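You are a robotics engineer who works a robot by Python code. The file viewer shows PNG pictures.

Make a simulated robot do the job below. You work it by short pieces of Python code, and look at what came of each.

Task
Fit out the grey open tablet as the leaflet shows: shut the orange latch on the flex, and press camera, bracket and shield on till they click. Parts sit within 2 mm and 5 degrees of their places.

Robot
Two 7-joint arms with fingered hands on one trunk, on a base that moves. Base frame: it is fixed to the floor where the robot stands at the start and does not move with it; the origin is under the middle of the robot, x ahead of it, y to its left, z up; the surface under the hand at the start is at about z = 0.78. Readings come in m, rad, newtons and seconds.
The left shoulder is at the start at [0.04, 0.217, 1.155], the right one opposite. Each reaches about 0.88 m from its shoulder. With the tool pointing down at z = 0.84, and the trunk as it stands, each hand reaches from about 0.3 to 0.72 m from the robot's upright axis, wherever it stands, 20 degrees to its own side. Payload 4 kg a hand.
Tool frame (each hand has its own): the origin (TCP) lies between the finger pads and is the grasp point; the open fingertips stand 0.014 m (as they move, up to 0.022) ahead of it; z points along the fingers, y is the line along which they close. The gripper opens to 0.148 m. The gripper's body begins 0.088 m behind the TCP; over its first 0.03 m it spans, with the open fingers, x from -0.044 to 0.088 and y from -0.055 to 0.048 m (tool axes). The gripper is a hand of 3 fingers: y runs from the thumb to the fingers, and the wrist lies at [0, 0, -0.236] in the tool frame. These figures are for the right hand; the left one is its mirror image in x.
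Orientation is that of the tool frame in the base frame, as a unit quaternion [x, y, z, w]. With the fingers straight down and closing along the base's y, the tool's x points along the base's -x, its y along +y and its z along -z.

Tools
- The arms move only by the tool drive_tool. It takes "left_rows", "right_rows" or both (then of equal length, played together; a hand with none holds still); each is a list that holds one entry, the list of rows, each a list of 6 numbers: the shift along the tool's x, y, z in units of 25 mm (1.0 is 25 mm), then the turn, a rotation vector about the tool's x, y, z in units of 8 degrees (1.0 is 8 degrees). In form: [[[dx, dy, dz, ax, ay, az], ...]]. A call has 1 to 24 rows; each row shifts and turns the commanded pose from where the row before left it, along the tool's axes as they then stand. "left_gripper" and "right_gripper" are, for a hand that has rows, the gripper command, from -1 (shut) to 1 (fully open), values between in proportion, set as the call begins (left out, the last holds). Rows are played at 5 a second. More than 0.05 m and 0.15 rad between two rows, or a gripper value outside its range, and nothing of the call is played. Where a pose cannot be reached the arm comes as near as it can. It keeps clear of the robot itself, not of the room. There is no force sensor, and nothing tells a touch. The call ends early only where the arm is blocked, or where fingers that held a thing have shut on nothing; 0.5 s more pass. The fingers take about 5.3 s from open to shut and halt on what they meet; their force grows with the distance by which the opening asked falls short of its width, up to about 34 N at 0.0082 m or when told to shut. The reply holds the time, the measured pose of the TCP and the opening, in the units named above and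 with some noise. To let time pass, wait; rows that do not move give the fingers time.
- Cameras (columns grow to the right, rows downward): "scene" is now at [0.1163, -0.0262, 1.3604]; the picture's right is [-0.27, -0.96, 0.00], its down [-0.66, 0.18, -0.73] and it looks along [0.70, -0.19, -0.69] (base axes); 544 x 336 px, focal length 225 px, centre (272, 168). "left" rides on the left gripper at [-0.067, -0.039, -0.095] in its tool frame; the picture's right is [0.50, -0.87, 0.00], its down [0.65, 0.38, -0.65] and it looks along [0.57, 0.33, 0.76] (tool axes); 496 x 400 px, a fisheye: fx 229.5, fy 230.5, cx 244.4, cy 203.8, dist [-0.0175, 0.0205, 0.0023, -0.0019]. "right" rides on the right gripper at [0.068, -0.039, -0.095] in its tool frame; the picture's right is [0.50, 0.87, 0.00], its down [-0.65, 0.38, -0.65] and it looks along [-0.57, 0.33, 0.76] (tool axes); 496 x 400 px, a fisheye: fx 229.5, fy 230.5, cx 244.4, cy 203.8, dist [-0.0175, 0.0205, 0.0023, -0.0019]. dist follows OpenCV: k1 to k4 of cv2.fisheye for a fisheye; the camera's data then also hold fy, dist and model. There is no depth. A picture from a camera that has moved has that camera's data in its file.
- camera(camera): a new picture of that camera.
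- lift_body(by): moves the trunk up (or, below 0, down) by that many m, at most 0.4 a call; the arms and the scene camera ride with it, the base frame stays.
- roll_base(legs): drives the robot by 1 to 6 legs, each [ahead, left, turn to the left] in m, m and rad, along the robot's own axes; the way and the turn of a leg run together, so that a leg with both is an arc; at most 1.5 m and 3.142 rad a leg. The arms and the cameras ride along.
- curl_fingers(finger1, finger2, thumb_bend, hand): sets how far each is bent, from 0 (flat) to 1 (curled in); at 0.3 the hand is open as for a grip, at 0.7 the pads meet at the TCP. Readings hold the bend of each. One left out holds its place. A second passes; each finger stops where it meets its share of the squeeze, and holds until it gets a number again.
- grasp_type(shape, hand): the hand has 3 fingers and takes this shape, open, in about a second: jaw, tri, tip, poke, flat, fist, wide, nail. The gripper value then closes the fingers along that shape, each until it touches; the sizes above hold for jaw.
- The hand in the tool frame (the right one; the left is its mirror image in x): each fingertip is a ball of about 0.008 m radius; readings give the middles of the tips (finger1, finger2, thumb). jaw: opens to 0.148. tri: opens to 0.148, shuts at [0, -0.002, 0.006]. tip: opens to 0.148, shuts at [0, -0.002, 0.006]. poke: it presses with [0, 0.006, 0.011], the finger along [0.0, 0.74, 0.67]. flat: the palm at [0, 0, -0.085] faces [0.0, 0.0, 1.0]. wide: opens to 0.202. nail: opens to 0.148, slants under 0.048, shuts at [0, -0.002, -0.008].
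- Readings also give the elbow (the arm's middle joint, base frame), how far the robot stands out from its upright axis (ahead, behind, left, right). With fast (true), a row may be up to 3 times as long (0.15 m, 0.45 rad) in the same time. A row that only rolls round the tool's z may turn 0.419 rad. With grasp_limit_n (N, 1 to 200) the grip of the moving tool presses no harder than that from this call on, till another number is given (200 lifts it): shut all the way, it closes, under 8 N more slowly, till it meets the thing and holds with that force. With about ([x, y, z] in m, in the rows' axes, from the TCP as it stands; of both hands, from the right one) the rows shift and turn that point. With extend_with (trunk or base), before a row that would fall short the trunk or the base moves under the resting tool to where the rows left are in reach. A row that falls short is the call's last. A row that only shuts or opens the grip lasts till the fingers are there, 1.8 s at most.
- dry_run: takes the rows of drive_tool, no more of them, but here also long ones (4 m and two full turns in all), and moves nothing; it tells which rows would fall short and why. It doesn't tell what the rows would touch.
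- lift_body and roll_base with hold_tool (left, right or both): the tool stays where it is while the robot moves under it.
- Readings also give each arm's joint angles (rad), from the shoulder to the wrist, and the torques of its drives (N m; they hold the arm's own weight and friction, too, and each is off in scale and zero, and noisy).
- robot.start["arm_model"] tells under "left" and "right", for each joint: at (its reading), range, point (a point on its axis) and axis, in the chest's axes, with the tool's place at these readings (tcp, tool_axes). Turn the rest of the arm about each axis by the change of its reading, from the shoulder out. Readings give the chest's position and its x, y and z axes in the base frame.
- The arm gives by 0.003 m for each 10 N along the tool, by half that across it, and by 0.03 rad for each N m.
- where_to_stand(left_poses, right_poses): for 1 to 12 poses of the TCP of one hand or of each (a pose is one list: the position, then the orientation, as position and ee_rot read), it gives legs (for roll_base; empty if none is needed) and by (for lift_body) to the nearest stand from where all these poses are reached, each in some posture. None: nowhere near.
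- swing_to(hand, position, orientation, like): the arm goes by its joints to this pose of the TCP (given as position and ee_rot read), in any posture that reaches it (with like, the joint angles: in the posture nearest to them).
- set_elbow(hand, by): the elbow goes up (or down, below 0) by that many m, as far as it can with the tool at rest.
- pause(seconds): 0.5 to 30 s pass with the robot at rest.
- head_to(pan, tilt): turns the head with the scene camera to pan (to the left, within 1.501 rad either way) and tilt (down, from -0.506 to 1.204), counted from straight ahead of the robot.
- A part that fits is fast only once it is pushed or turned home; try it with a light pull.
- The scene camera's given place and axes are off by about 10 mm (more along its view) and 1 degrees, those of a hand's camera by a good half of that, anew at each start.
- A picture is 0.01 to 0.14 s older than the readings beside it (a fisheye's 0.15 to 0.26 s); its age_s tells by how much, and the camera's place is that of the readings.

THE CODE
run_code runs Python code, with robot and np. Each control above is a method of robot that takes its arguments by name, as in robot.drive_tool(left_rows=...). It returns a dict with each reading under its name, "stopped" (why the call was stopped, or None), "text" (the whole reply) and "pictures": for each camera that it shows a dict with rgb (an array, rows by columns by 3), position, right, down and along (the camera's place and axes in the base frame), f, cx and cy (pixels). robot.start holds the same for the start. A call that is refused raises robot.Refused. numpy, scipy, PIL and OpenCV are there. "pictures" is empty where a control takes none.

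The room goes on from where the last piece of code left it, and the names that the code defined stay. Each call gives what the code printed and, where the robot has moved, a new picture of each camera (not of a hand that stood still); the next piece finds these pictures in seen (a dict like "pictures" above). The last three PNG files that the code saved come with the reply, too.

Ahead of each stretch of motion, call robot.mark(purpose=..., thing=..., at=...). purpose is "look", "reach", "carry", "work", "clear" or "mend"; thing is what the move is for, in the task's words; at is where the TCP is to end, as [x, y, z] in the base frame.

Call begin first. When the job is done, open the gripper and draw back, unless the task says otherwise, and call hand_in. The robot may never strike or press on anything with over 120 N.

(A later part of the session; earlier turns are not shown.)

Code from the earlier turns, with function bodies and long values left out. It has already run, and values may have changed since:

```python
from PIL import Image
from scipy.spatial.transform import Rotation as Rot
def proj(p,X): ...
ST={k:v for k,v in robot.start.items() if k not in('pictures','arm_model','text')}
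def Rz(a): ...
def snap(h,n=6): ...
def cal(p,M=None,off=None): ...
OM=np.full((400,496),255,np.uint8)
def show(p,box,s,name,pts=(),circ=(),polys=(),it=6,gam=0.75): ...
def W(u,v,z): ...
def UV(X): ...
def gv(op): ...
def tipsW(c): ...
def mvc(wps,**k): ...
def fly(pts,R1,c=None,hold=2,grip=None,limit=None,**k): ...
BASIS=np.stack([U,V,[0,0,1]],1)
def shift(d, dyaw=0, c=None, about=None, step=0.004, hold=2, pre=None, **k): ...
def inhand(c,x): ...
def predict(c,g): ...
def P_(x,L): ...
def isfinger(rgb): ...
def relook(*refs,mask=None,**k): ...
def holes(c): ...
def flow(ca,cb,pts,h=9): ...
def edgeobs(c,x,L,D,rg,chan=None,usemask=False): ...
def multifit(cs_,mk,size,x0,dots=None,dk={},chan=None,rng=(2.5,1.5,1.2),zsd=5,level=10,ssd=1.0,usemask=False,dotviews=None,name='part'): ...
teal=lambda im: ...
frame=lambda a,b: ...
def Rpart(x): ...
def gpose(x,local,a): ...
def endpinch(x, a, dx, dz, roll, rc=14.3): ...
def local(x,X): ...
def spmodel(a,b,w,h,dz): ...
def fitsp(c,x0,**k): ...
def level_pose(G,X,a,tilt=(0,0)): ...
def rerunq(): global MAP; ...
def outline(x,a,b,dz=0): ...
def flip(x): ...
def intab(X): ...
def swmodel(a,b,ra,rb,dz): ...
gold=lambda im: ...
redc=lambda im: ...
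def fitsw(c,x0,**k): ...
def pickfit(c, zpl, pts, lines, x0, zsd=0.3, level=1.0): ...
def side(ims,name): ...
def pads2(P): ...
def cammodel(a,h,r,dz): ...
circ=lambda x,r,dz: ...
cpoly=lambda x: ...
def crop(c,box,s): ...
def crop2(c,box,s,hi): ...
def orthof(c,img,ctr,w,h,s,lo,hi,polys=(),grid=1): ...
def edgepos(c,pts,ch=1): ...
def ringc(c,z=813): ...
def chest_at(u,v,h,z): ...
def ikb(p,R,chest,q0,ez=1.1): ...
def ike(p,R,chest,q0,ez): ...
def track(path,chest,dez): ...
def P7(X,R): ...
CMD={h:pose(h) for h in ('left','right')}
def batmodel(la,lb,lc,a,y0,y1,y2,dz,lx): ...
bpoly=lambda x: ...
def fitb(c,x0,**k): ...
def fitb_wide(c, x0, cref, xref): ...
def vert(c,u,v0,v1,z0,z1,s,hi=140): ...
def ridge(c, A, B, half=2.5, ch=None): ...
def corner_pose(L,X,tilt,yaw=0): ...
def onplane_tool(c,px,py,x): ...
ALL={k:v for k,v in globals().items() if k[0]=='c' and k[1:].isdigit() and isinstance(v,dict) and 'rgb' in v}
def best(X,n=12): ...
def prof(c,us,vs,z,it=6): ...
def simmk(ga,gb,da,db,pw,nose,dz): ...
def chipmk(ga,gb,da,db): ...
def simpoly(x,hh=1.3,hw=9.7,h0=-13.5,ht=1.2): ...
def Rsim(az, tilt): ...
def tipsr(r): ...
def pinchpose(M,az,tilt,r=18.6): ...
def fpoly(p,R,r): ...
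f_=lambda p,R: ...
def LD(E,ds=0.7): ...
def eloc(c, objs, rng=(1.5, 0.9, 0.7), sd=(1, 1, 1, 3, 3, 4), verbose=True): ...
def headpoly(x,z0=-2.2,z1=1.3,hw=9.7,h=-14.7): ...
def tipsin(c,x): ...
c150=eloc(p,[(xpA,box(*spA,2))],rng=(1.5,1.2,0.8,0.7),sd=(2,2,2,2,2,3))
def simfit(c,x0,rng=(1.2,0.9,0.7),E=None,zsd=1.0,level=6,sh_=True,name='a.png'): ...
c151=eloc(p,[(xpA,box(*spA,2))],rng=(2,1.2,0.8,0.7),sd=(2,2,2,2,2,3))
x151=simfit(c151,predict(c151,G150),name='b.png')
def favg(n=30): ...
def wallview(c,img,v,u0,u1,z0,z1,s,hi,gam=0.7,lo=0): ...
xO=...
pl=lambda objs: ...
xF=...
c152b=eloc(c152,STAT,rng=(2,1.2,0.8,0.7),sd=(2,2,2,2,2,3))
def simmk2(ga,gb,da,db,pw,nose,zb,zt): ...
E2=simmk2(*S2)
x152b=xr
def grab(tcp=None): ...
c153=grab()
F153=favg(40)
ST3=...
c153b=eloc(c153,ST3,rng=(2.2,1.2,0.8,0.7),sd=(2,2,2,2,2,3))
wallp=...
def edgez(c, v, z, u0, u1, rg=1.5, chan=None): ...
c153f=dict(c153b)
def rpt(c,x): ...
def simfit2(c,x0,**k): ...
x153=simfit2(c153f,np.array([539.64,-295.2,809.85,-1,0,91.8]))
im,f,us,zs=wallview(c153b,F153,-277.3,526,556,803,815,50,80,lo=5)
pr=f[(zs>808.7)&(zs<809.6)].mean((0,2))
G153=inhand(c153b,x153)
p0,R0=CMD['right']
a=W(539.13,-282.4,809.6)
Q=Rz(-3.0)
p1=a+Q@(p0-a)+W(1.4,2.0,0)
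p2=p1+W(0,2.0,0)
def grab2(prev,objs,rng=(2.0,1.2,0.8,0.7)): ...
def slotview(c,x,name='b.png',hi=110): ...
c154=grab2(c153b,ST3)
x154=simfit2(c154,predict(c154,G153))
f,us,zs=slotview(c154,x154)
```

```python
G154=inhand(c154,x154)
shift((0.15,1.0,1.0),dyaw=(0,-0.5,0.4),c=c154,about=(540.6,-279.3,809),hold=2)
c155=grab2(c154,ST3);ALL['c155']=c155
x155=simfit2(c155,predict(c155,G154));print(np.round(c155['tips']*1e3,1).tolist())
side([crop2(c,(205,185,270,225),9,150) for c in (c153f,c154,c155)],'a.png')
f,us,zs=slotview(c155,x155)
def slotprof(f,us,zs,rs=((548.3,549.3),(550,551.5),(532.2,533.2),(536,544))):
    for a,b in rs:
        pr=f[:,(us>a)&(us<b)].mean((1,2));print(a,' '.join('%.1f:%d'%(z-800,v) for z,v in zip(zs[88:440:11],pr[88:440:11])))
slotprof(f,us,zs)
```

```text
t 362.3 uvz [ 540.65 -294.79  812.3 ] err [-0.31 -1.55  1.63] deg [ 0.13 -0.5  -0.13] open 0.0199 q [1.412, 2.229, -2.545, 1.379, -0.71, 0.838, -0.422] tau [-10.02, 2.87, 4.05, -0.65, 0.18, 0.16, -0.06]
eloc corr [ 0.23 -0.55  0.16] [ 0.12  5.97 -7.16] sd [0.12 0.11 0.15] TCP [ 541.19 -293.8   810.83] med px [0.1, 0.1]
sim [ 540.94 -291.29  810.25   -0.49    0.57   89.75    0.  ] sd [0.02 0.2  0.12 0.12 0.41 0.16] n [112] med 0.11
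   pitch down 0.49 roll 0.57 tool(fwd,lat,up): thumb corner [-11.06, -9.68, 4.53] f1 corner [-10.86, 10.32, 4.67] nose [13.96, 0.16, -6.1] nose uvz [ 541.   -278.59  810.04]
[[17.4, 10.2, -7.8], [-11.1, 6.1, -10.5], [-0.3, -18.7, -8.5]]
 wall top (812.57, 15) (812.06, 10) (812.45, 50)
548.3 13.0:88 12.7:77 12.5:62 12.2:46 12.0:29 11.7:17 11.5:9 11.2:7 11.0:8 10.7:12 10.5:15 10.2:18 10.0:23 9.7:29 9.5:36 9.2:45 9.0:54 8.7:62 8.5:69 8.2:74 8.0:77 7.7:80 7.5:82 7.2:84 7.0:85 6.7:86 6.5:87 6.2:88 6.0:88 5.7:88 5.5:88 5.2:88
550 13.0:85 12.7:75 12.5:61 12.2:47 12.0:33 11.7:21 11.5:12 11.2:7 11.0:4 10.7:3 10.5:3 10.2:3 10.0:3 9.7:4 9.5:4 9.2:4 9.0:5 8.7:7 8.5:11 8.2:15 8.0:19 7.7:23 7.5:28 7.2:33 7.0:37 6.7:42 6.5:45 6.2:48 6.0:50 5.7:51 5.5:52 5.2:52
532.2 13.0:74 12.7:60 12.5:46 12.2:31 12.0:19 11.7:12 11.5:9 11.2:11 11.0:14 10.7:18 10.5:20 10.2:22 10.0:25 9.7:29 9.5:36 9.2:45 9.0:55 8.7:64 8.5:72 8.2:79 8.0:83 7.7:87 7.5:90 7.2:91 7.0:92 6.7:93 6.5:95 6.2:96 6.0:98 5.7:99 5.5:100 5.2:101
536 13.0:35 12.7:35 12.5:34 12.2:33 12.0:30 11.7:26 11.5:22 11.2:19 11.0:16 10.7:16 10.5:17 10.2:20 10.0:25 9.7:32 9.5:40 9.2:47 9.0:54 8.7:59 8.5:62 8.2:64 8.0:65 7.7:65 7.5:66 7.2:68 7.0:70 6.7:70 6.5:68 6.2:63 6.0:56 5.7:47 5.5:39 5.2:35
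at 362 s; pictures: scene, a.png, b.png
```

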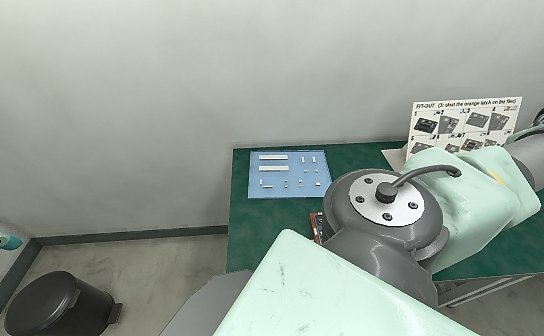

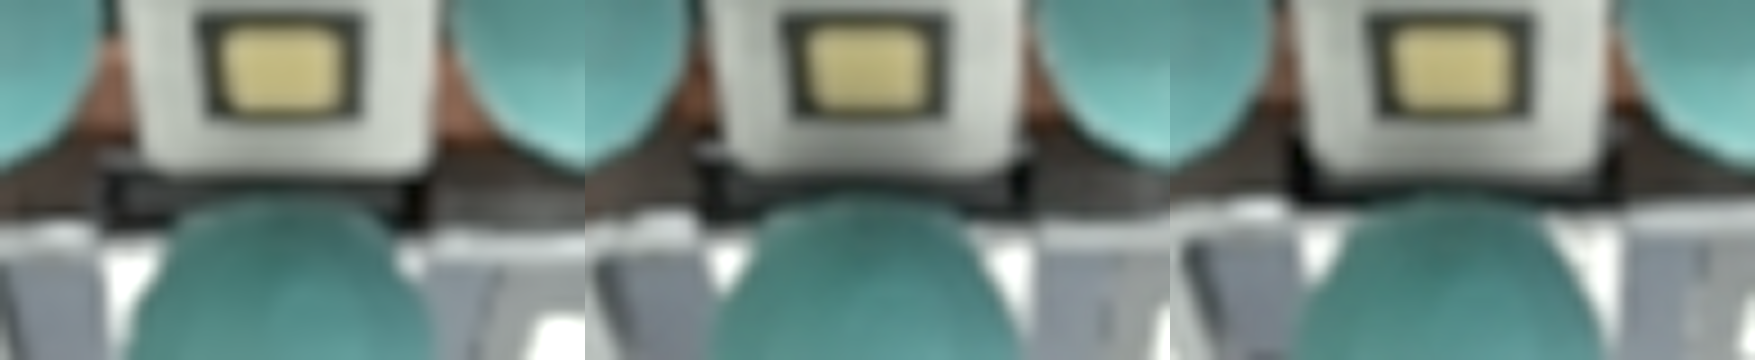

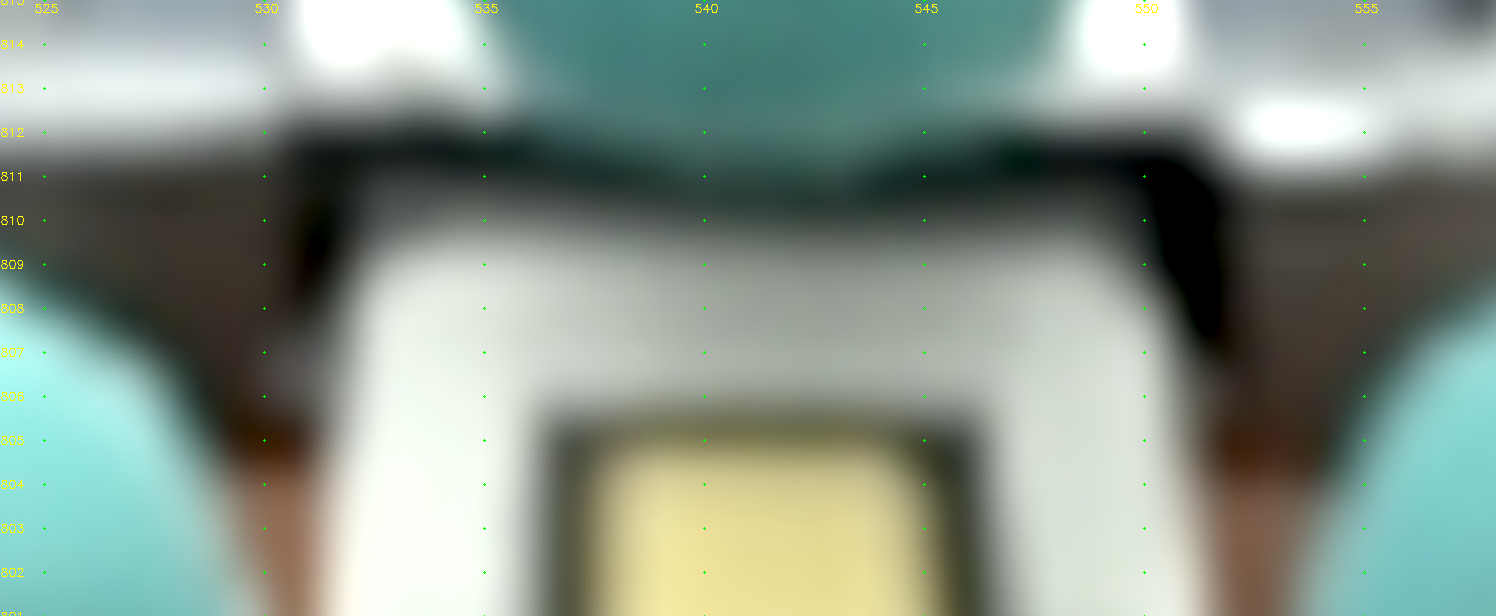

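```python
G155=inhand(c155,x155)
shift((-0.1,2.8,-0.05),c=c155,step=0.0015,hold=2)
c156=grab2(c155,ST3);ALL['c156']=c156
E3=E2[:10]+E2[11:]
def simfit3(c,x0,E=E3):
    x,_=multifit([c],lambda d:E,[0],x0,rng=(1.0,0.8,0.7),zsd=1.0,level=6,name='sim');rpt(c,x);return x
x156=simfit3(c156,predict(c156,G155));print(np.round(c156['tips']*1e3,1).tolist())
side([crop2(c,(205,160,270,225),12,150) for c in (c155,c156)],'a.png')
f,us,zs=slotview(c156,x156);slotprof(f,us,zs)
```

```text
t 363.2 uvz [ 540.96 -292.09  810.6 ] err [-0.13 -1.09 -0.18] deg [ 0.16 -0.66 -0.05] open 0.0199 q [1.407, 2.227, -2.541, 1.391, -0.709, 0.826, -0.412] tau [-9.01, 2.21, 3.91, -1.04, 0.17, 0.23, -0.03]
eloc corr [ 0.55 -0.48  0.82] [-0.64  4.58 -2.64] sd [0.12 0.1  0.15] TCP [ 541.64 -291.48  811.6 ] med px [0.1, 0.01]
sim [ 541.35 -289.22  811.13   -0.95    0.73   90.23    0.  ] sd [0.02 0.21 0.12 0.17 0.52 0.17] n [100] med 0.12
   pitch down 0.94 roll 0.74 tool(fwd,lat,up): thumb corner [-11.19, -9.7, 4.76] f1 corner [-11.03, 10.29, 5.02] nose [13.73, 0.24, -5.99] nose uvz [ 541.3  -276.52  810.82]
[[17.4, 10.2, -7.8], [-11.1, 6.1, -10.5], [-0.3, -18.7, -8.5]]
 wall top (812.06, 15) (811.75, 10) (812.45, 50)
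548.3 13.0:77 12.7:61 12.5:49 12.2:36 12.0:25 11.7:18 11.5:17 11.2:22 11.0:31 10.7:43 10.5:55 10.2:68 10.0:79 9.7:87 9.5:91 9.2:92 9.0:92 8.7:91 8.5:91 8.2:91 8.0:91 7.7:90 7.5:90 7.2:90 7.0:90 6.7:90 6.5:90 6.2:90 6.0:90 5.7:90 5.5:90 5.2:90
550 13.0:76 12.7:62 12.5:49 12.2:35 12.0:25 11.7:16 11.5:10 11.2:7 11.0:8 10.7:11 10.5:16 10.2:21 10.0:27 9.7:31 9.5:36 9.2:39 9.0:42 8.7:45 8.5:47 8.2:50 8.0:52 7.7:55 7.5:57 7.2:58 7.0:61 6.7:63 6.5:65 6.2:67 6.0:68 5.7:69 5.5:71 5.2:73
532.2 13.0:80 12.7:70 12.5:60 12.2:48 12.0:36 11.7:26 11.5:20 11.2:20 11.0:26 10.7:37 10.5:48 10.2:60 10.0:68 9.7:74 9.5:76 9.2:76 9.0:76 8.7:77 8.5:78 8.2:80 8.0:81 7.7:83 7.5:85 7.2:87 7.0:91 6.7:94 6.5:97 6.2:99 6.0:99 5.7:100 5.5:101 5.2:102
536 13.0:52 12.7:47 12.5:40 12.2:32 12.0:24 11.7:18 11.5:17 11.2:21 11.0:29 10.7:39 10.5:50 10.2:60 10.0:69 9.7:75 9.5:77 9.2:78 9.0:78 8.7:77 8.5:73 8.2:67 8.0:58 7.7:49 7.5:41 7.2:38 7.0:41 6.7:47 6.5:55 6.2:60 6.0:64 5.7:66 5.5:67 5.2:68
at 363 s; pictures: scene, a.png, b.png
```

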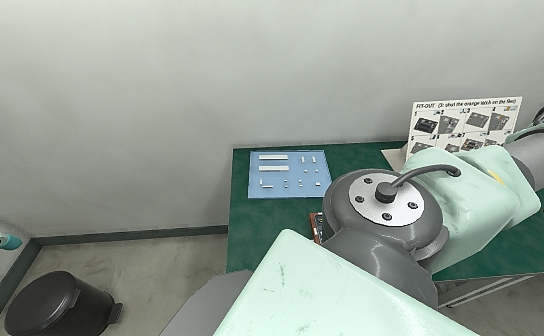

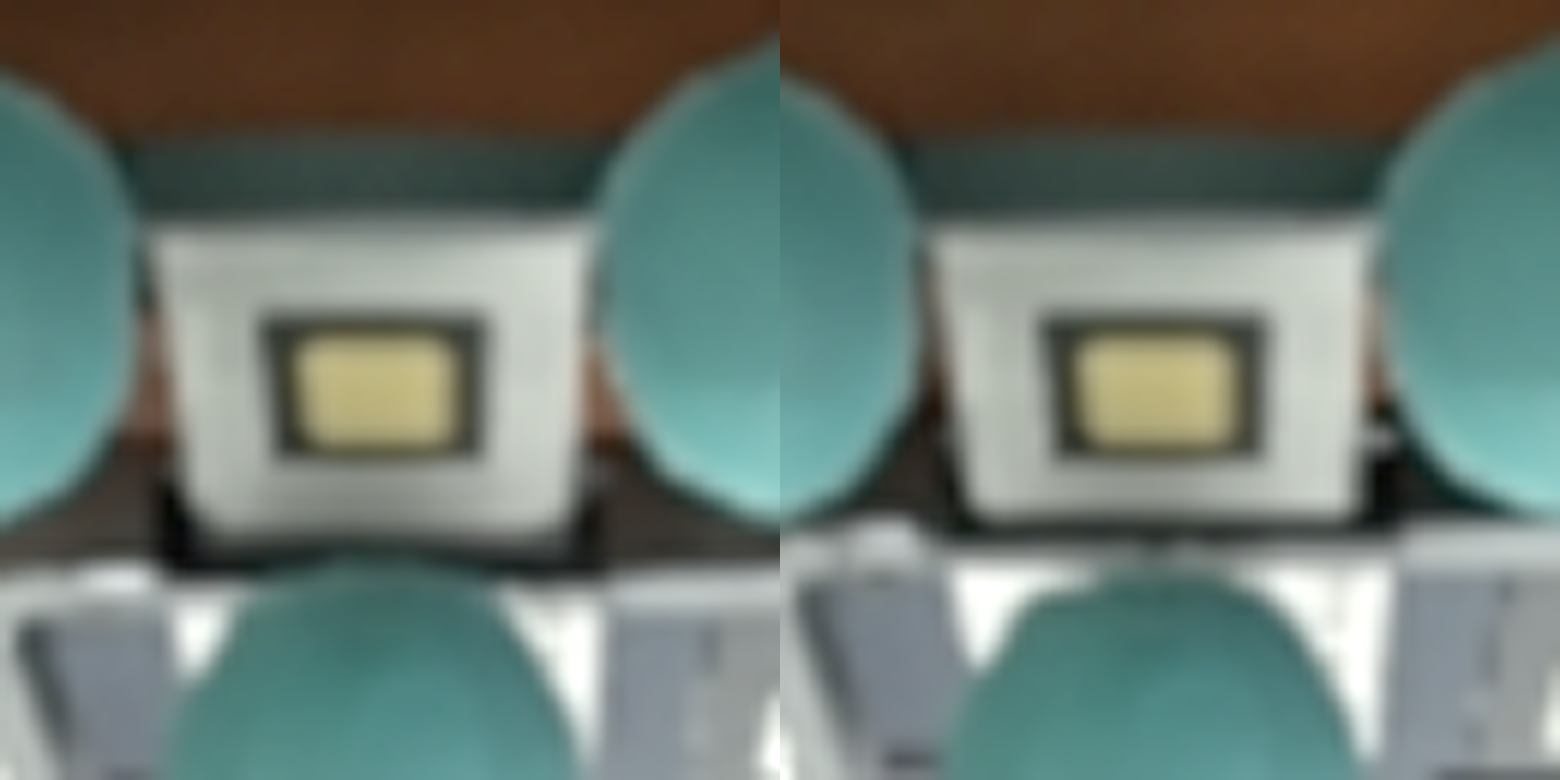

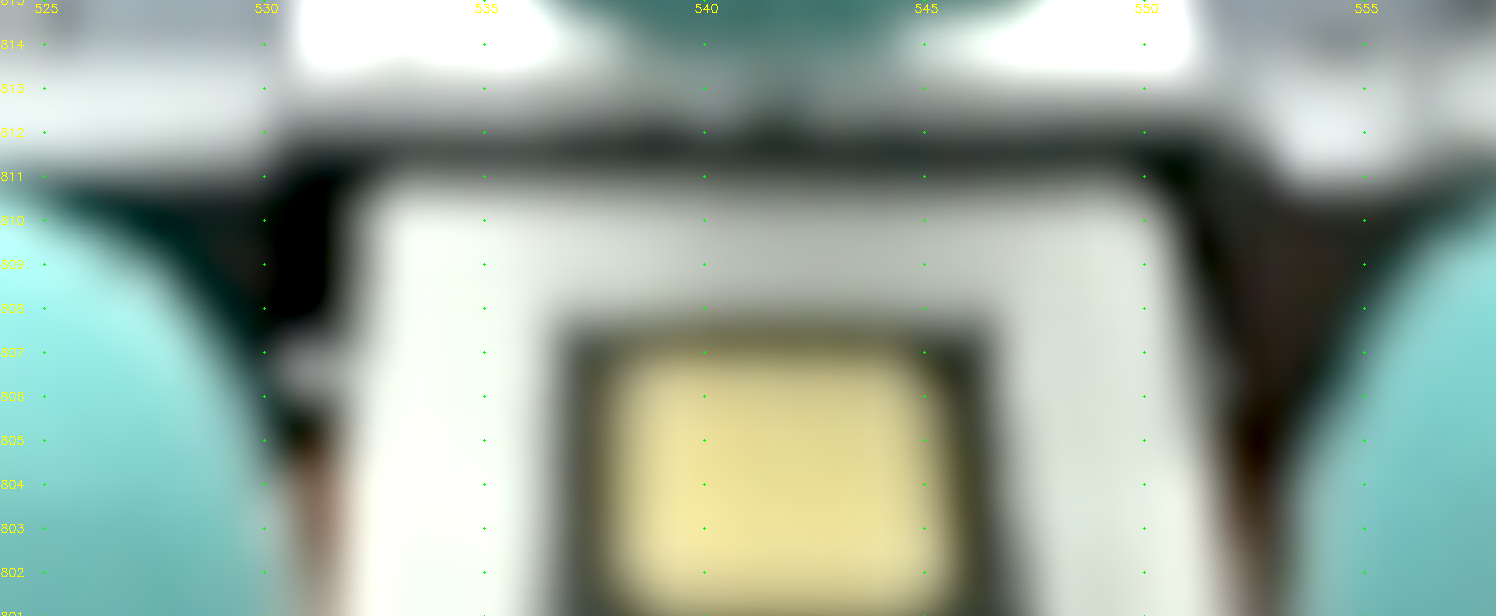

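```python
G156=inhand(c156,x156)
CMD['right']=(c156['tcp'][0].copy(),c156['tcp'][1].copy());p0,R0=CMD['right']
mvc([(p0+W(-0.35,1.2,-0.5),R0),(p0+W(-0.45,3.0,-0.65),R0),(p0+W(-0.5,5.0,-0.7),R0)],hold=2)
ST4=[(xF,[([0,22,0],[0,25,0]),([0,55,0],[0,135,0]),([-188,0,0],[-172,0,0])]),(xO,[([-9.5,-10.31,0],[9.5,-10.31,0]),([-12.05,-8,0],[-12.05,6,0]),([12.05,-8,0],[12.05,0,0])])]
c157=grab2(c156,ST4);ALL['c157']=c157
E4=[e for i,e in enumerate(E2[:8]) if i!=4]+[([-10,8.615,-.1],[3,8.615,-.1]),([-10,-8.615,-.1],[3,-8.615,-.1])]+E2[11:]
x157=simfit3(c157,predict(c157,G156),E4);print(np.round(c157['tips']*1e3,1).tolist())
side([crop2(c,(205,160,270,225),12,150) for c in (c156,c157)],'a.png')
f,us,zs=slotview(c157,x157)
```

```text
t 364.3 uvz [ 539.92 -286.58  810.8 ] err [-1.22 -0.1  -0.1 ] deg [ 0.2  -0.58 -0.31] open 0.0199 q [1.4, 2.225, -2.539, 1.412, -0.705, 0.805, -0.394] tau [-9.73, 1.88, 4.14, -0.36, 0.27, 0.2, -0.03]
eloc corr [-0.   -0.07 -0.31] [-1.32  3.8   0.44] sd [0.09 0.09 0.13] TCP [ 541.13 -286.55  810.59] med px [0.1, 0.09]
sim [ 540.96 -284.11  810.74    1.64    0.06   90.11    0.  ] sd [0.02 0.22 0.13 0.21 0.42 0.22] n [89] med 0.18
   pitch down -1.64 roll 0.05 tool(fwd,lat,up): thumb corner [-11.07, -9.74, 4.8] f1 corner [-10.9, 10.26, 4.81] nose [14.32, 0.05, -4.93] nose uvz [ 540.94 -271.41  811.  ]
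[[17.4, 10.2, -7.8], [-11.1, 6.1, -10.5], [-0.3, -18.7, -8.5]]
 wall top (812.61, 13) (812.27, 10) (811.94, 33)
at 364 s; pictures: scene, right, a.png, b.png
```

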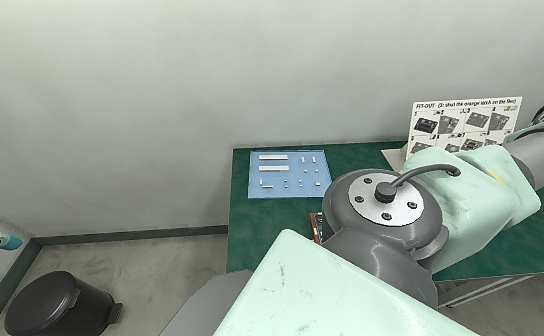

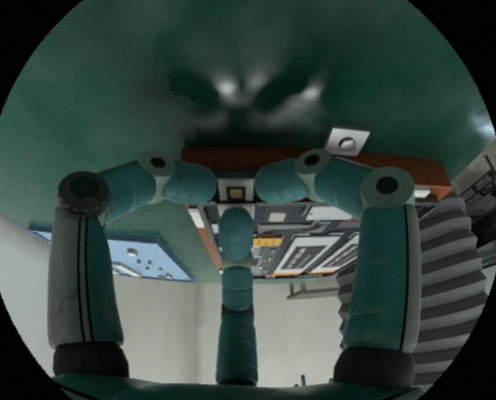

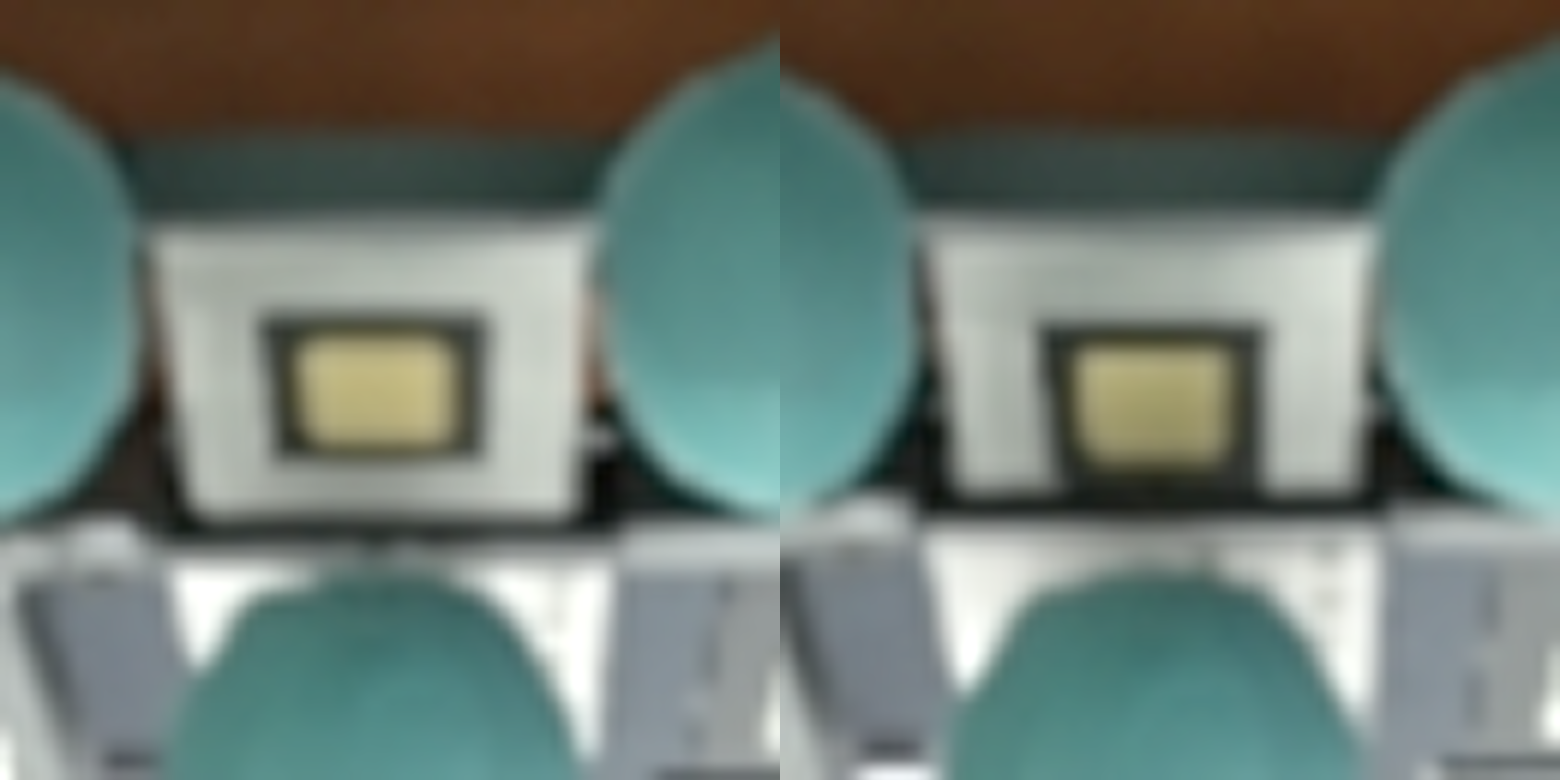

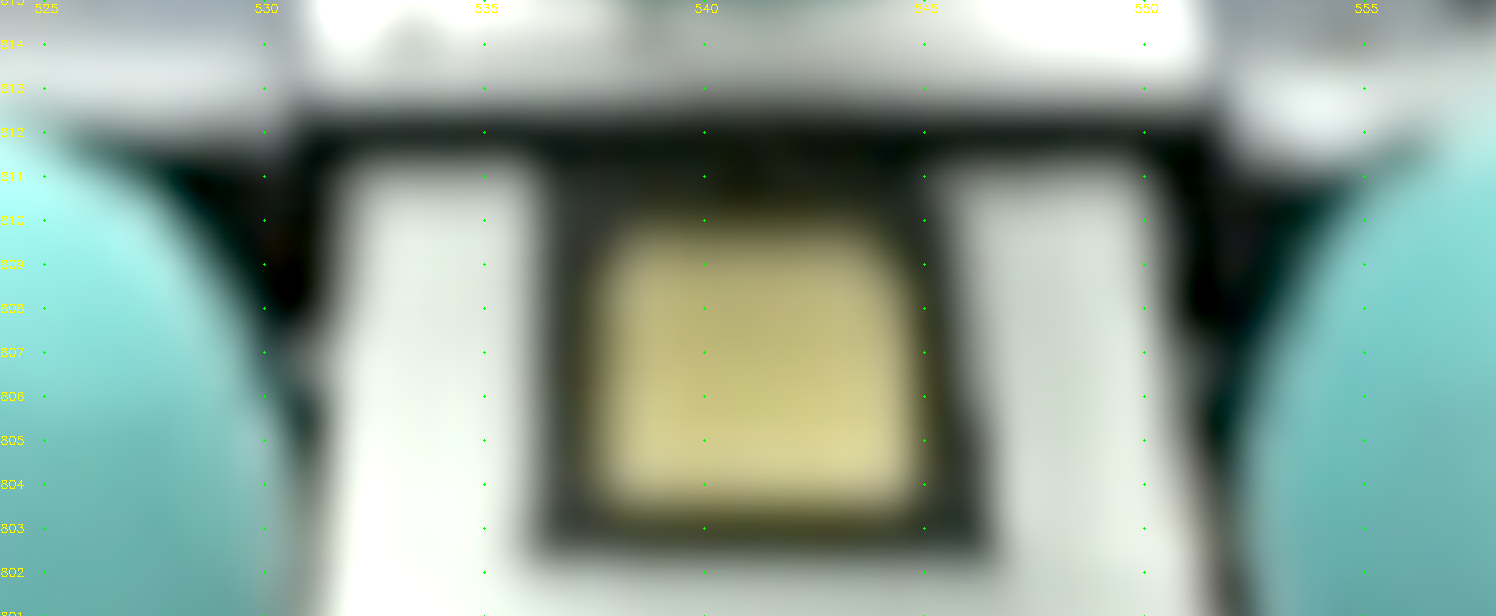

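```python
G157=inhand(c157,x157)
CMD['right']=(c157['tcp'][0].copy(),c157['tcp'][1].copy());p0,R0=CMD['right']
mvc([(p0+W(-0.03,1.5,0.45),R0),(p0+W(-0.06,4.0,0.6),R0),(p0+W(-0.1,6.5,0.65),R0),(p0+W(-0.1,8.5,0.65),R0)],hold=2)
c158=grab2(c157,ST4);ALL['c158']=c158
E5=[E2[1],E2[5],([-5.5,4.9,0],[-3,4.9,0]),([-5.5,-4.9,0],[-3,-4.9,0]),([-11,8.615,-.1],[-3,8.615,-.1]),([-11,-8.615,-.1],[-3,-8.615,-.1])]+E2[11:]
x158=simfit3(c158,predict(c158,G157),E5);print(np.round(c158['tips']*1e3,1).tolist(),[UV(t).tolist() for t in tipsW(c158)])
side([crop2(c,(205,160,270,225),12,150) for c in (c157,c158)],'a.png')
f,us,zs=slotview(c158,x158)
```

```text
t 365.6 uvz [ 540.13 -278.    811.1 ] err [-0.9   0.06 -0.14] deg [ 0.15 -0.6  -0.5 ] open 0.0198 q [1.382, 2.222, -2.529, 1.452, -0.702, 0.768, -0.367] tau [-9.63, 2.8, 3.1, 0.42, 0.11, 0.45, -0.02]
eloc corr [-0.19  0.57 -0.32] [-0.25  3.78 -2.8 ] sd [0.09 0.08 0.13] TCP [ 540.85 -277.49  810.92] med px [0.1, 0.1]
sim [ 540.76 -275.32  810.73   -0.09   -1.49   89.7     0.  ] sd [0.06 0.24 0.15 0.31 0.5  0.49] n [55] med 0.1
   pitch down 0.09 roll -1.49 tool(fwd,lat,up): thumb corner [-11.23, -9.74, 5.22] f1 corner [-11.17, 10.25, 4.72] nose [13.81, -0.08, -5.5] nose uvz [ 540.83 -262.62  810.61]
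[[17.2, 8.5, -7.4], [-11.1, 6.1, -10.5], [-0.3, -18.7, -8.5]] [[524.95, -290.15, 814.06], [541.01, -269.31, 825.2], [557.25, -288.88, 815.75]]
 wall top (812.23, 13) (None, 0) (811.46, 17)
at 366 s; pictures: scene, right, a.png, b.png
```

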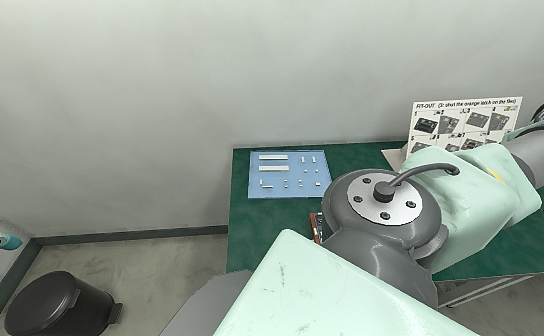

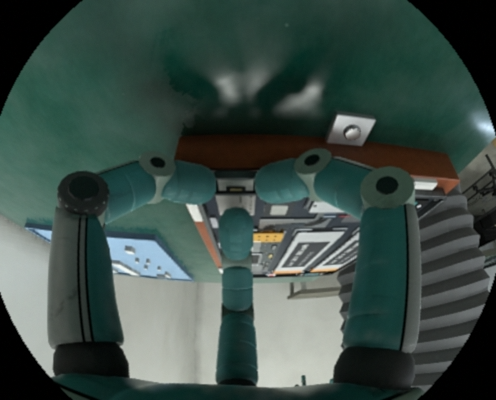

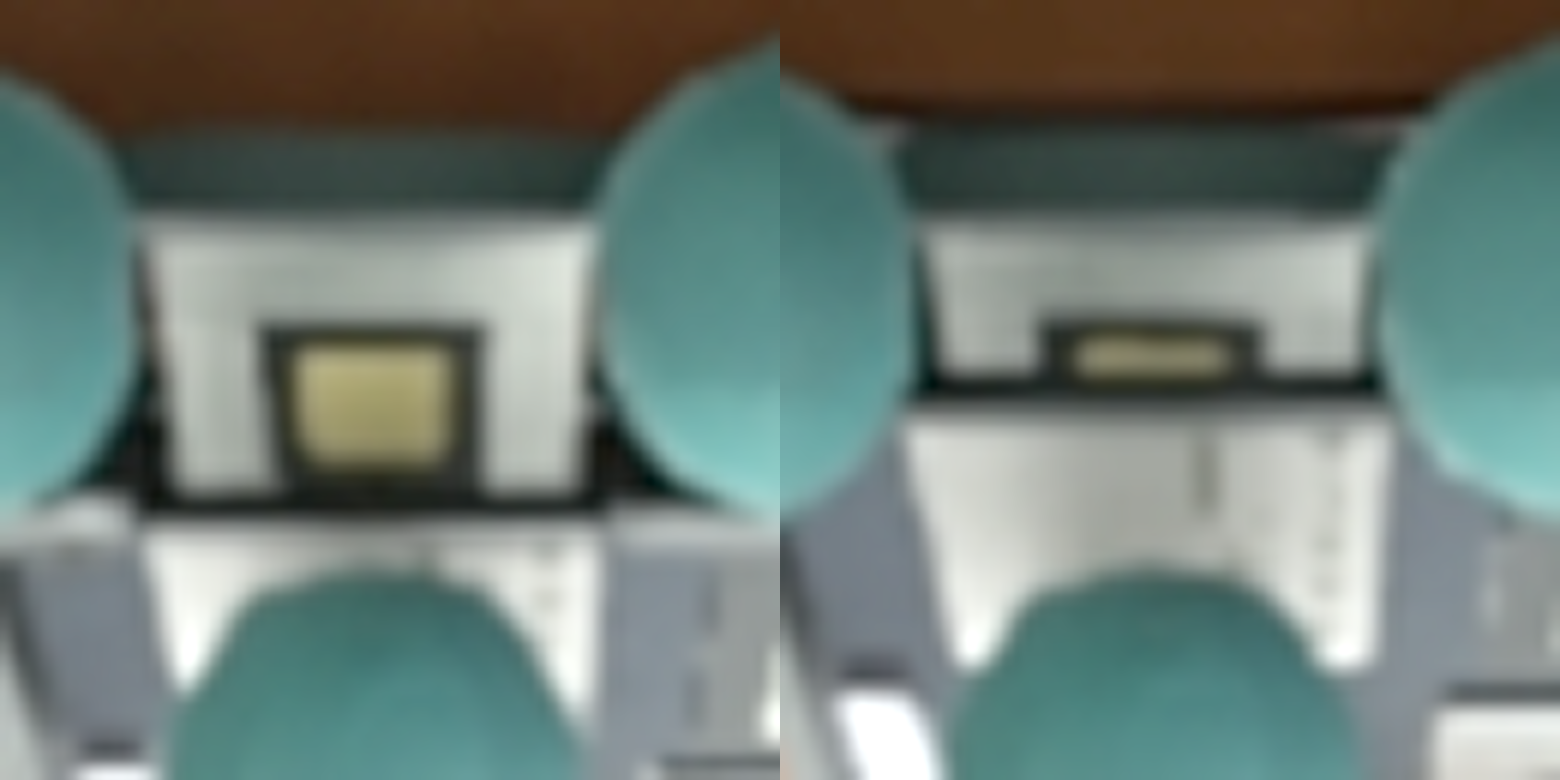

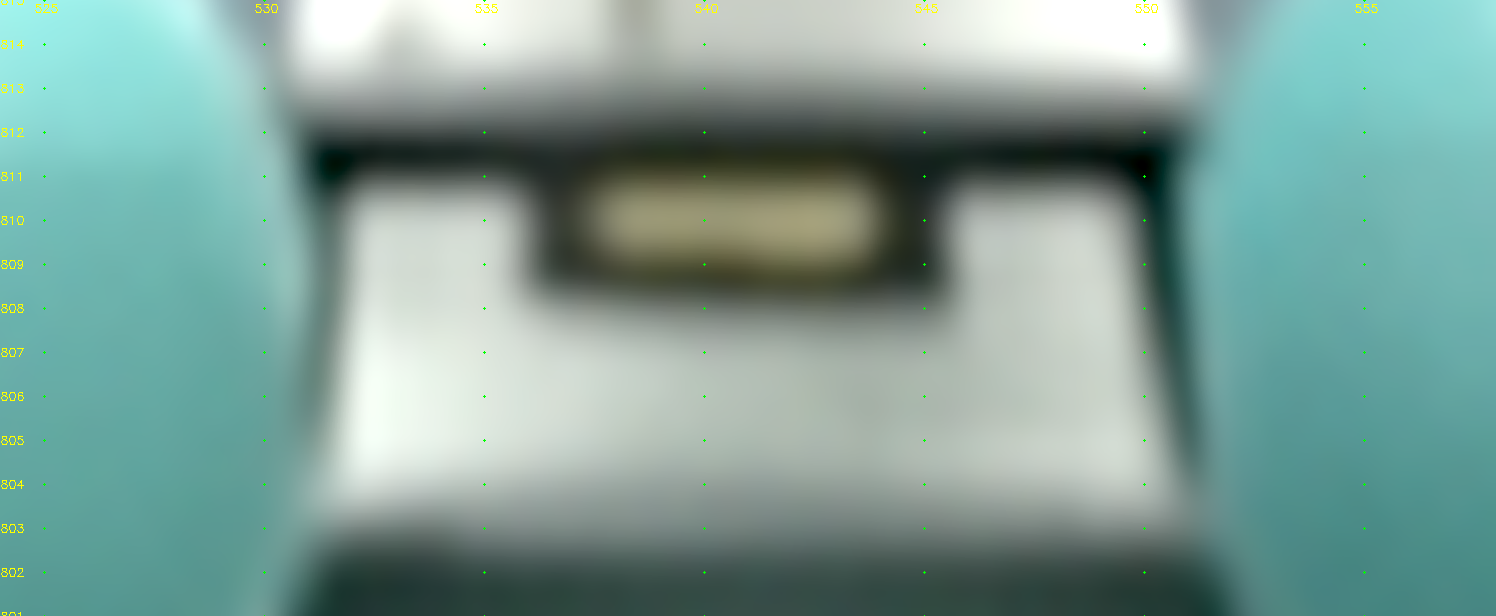

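```python
CMD['right']=(c158['tcp'][0].copy(),c158['tcp'][1].copy());p0,R0=CMD['right']
mvc([(p0+W(0,0.2,0.1),R0)],grip=gv(0.030),limit=200,hold=1)
print(np.round(np.array(ST['right_fingertips'])*1e3,1).tolist())
t1=tipsr(23)[0]
def tcp_f1(u,v,z): return tuple(UV(W(u,v,z)-R0@t1))
b=UV(CMD['right'][0]+R0@t1);print('f1',b)
robot.mark(purpose='work',thing='SIM tray',at=[float(v) for v in W(*tcp_f1(540.6,-286,814.4))])
if ST['right_opening']>0.026:
    fly([tcp_f1(b[0]+1,-301,814.6),tcp_f1(540.6,-301,814.5),tcp_f1(540.6,-287.0,814.4)],R0,vmax=0.005,rad=0.004,hold=2)
c159=grab2(c158,ST4);ALL['c159']=c159
print(np.round(c159['tips']*1e3,1).tolist(),[UV(t).tolist() for t in tipsW(c159)])
show(c159,(215,140,315,220),11,'a.png',circ=[(X,0.008) for X in tipsW(c159)],polys=wallp);
f,us,zs=slotview(c159,None)
```

```text
t 366.9 uvz [ 539.77 -277.66  811.  ] err [-1.08 -0.37 -0.02] deg [ 0.27 -0.47 -0.29] open 0.0292 q [1.382, 2.222, -2.529, 1.452, -0.702, 0.768, -0.367] tau [-9.73, 2.95, 3.75, -0.49, 0.19, 0.21, 0.0]
[[20.1, 12.6, -8.1], [-19.2, 11.7, -9.0], [-0.6, -23.1, -7.9]]
f1 [ 521.   -290.99  814.41]
t 370.0 uvz [ 558.28 -273.87  812.4 ] err [-2.16 -0.57  1.39] deg [ 0.27 -0.47 -0.29] open 0.0304 q [1.388, 2.182, -2.52, 1.414, -0.693, 0.792, -0.356] tau [-8.19, 2.78, 3.85, -0.54, 0.22, 0.28, -0.01]
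eloc corr [ 0.16 -0.4   0.69] [-0.04  0.21 -3.19] sd [0.12 0.11 0.16] TCP [ 560.6 -273.7  811.7] med px [0.19, 0.09]
[[20.3, 10.8, -8.6], [-19.2, 11.7, -9.0], [-0.6, -23.1, -7.9]] [[541.17, -288.25, 815.35], [559.86, -255.84, 828.04], [580.97, -286.68, 815.33]]
 wall top (812.77, 6) (812.69, 10) (811.58, 3)
at 370 s; pictures: scene, right, a.png, b.png
```

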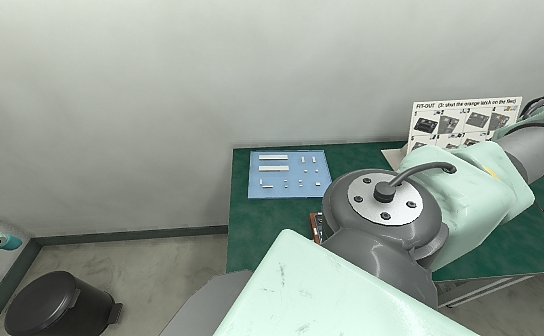

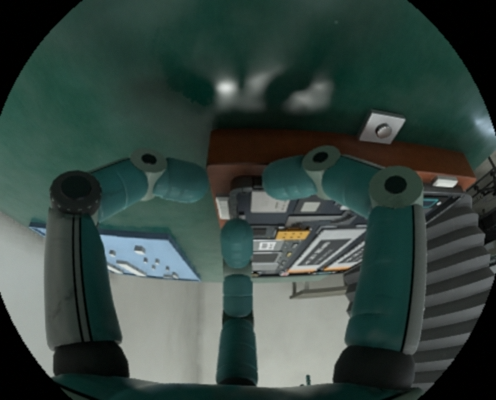

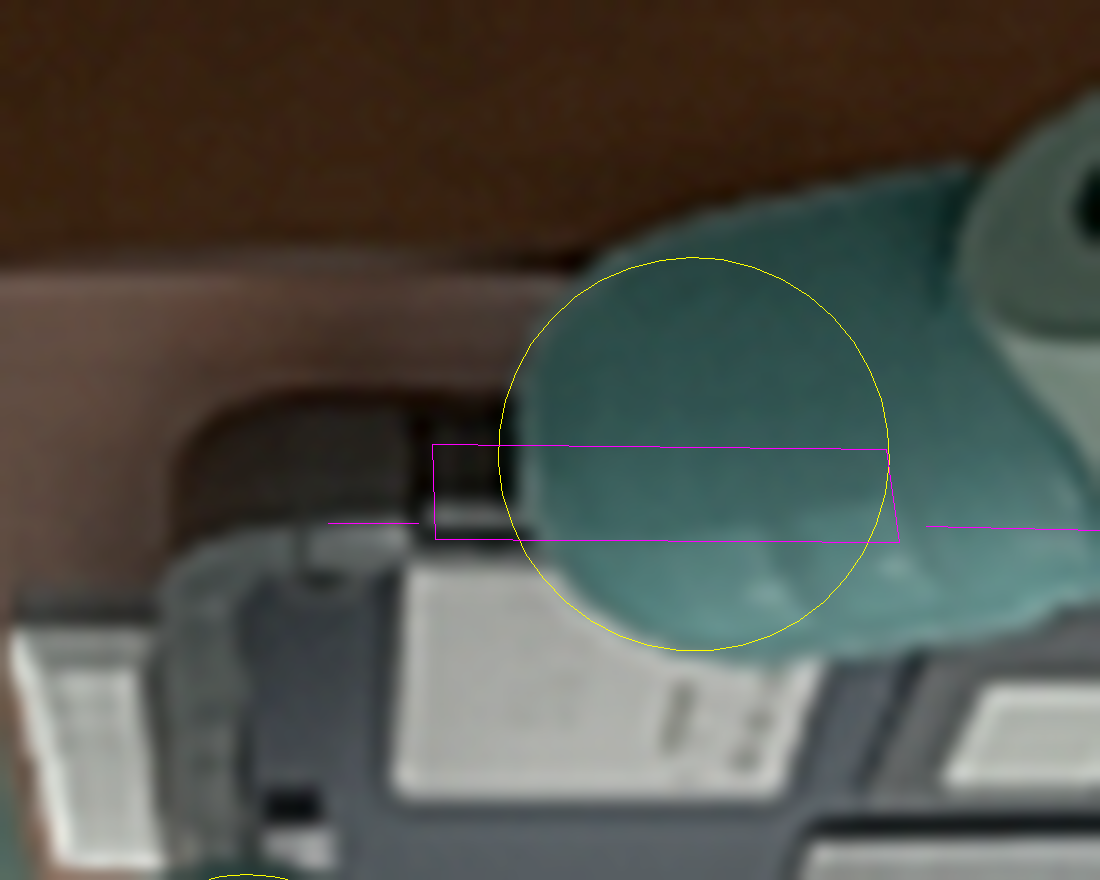

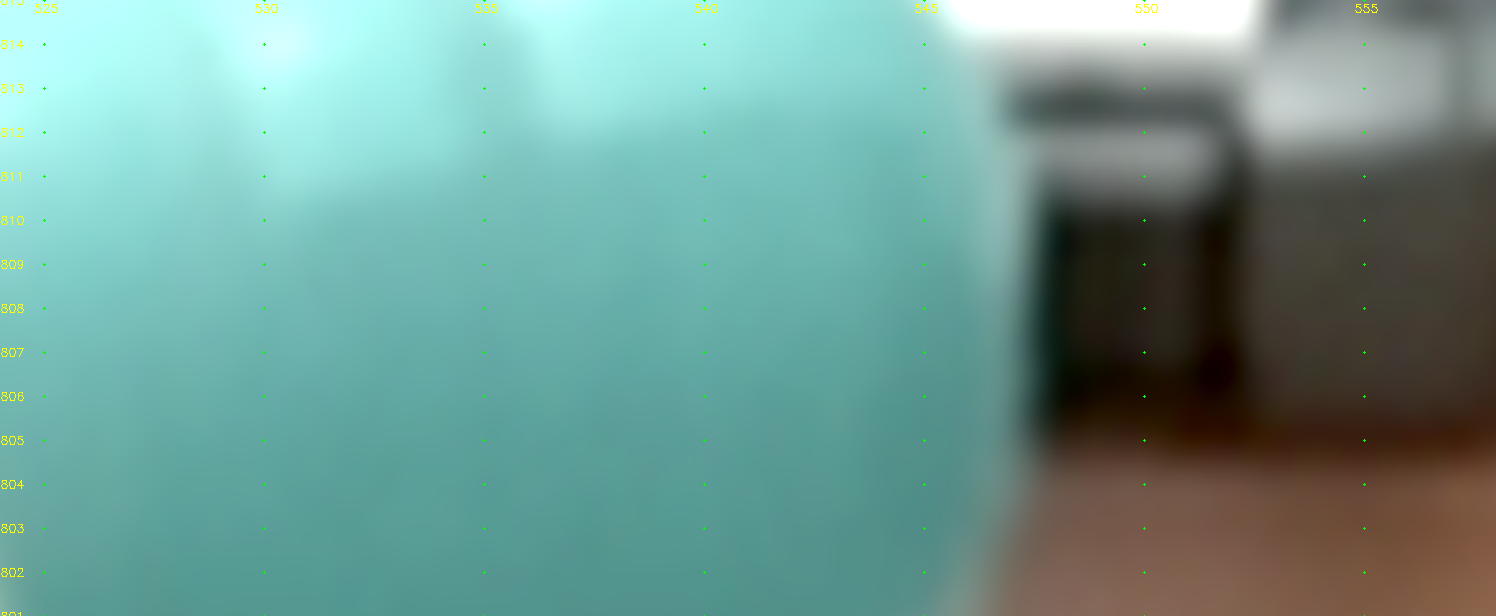

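```python
def tauavg(n=1): return np.array(ST['right_joint torques'])
shift((0.2,3.6,-0.7),c=c159,step=0.0012,hold=2)
c160=grab2(c159,ST4);ALL['c160']=c160
print(np.round(c160['tips']*1e3,1).tolist(),[UV(t).tolist() for t in tipsW(c160)])
side([crop2(c,(210,160,290,225),11,150) for c in (c159,c160)],'a.png')
ims=[]
for c in (c159,c160):
    im,f,us,zs=wallview(c,c['rgb'],-278.7,544,562,802,816,44,130,lo=5);ims.append(im);slotprof(f,us,zs,((548.5,550.5),(553,556)))
    print('cage end',edgez(c,-249.5,812.4,540,549))
side(ims,'b.png')
```

```text
t 371.2 uvz [ 559.28 -272.15  810.8 ] err [-1.52 -2.05 -0.2 ] deg [ 0.01 -0.31 -0.27] open 0.0302 q [1.381, 2.178, -2.517, 1.424, -0.691, 0.778, -0.346] tau [-7.72, 1.56, 4.62, 1.25, 0.6, 0.72, 0.08]
eloc corr [ 0.13 -1.65  0.52] [-0.03 -0.33 -2.61] sd [0.12 0.11 0.16] TCP [ 560.94 -271.75  811.52] med px [0.1, 0.1]
[[21.0, 11.0, -8.0], [-19.2, 11.7, -9.0], [-0.6, -23.1, -7.9]] [[540.99, -286.57, 814.46], [560.18, -253.84, 827.81], [581.31, -284.71, 815.19]]
548.5 14.0:42 13.7:31 13.5:26 13.2:27 13.0:36 12.7:46 12.5:51 12.2:49 12.0:42 11.7:35 11.5:28 11.2:20 11.0:14 10.7:10 10.5:9 10.2:9 10.0:9 9.7:9 9.5:9 9.2:9 9.0:9 8.7:9 8.5:9 8.2:9 8.0:8 7.7:7 7.5:6 7.2:5 7.0:6 6.7:7 6.5:8 6.2:10
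553 14.0:71 13.7:73 13.5:73 13.2:70 13.0:63 12.7:53 12.5:42 12.2:34 12.0:27 11.7:23 11.5:20 11.2:20 11.0:20 10.7:20 10.5:20 10.2:19 10.0:19 9.7:18 9.5:18 9.2:18 9.0:17 8.7:17 8.5:17 8.2:17 8.0:16 7.7:16 7.5:15 7.2:15 7.0:14 6.7:13 6.5:12 6.2:11
cage end (812.07, 22)
548.5 14.0:28 13.7:26 13.5:32 13.2:43 13.0:50 12.7:51 12.5:47 12.2:41 12.0:33 11.7:24 11.5:17 11.2:14 11.0:13 10.7:13 10.5:13 10.2:13 10.0:12 9.7:12 9.5:11 9.2:11 9.0:10 8.7:10 8.5:10 8.2:9 8.0:8 7.7:7 7.5:7 7.2:8 7.0:8 6.7:10 6.5:12 6.2:15
553 14.0:66 13.7:62 13.5:55 13.2:47 13.0:38 12.7:31 12.5:26 12.2:23 12.0:22 11.7:21 11.5:21 11.2:21 11.0:21 10.7:20 10.5:19 10.2:19 10.0:18 9.7:18 9.5:17 9.2:17 9.0:16 8.7:16 8.5:16 8.2:15 8.0:15 7.7:15 7.5:14 7.2:13 7.0:13 6.7:13 6.5:14 6.2:16
cage end (811.94, 22)
at 371 s; pictures: scene, a.png, b.png
```

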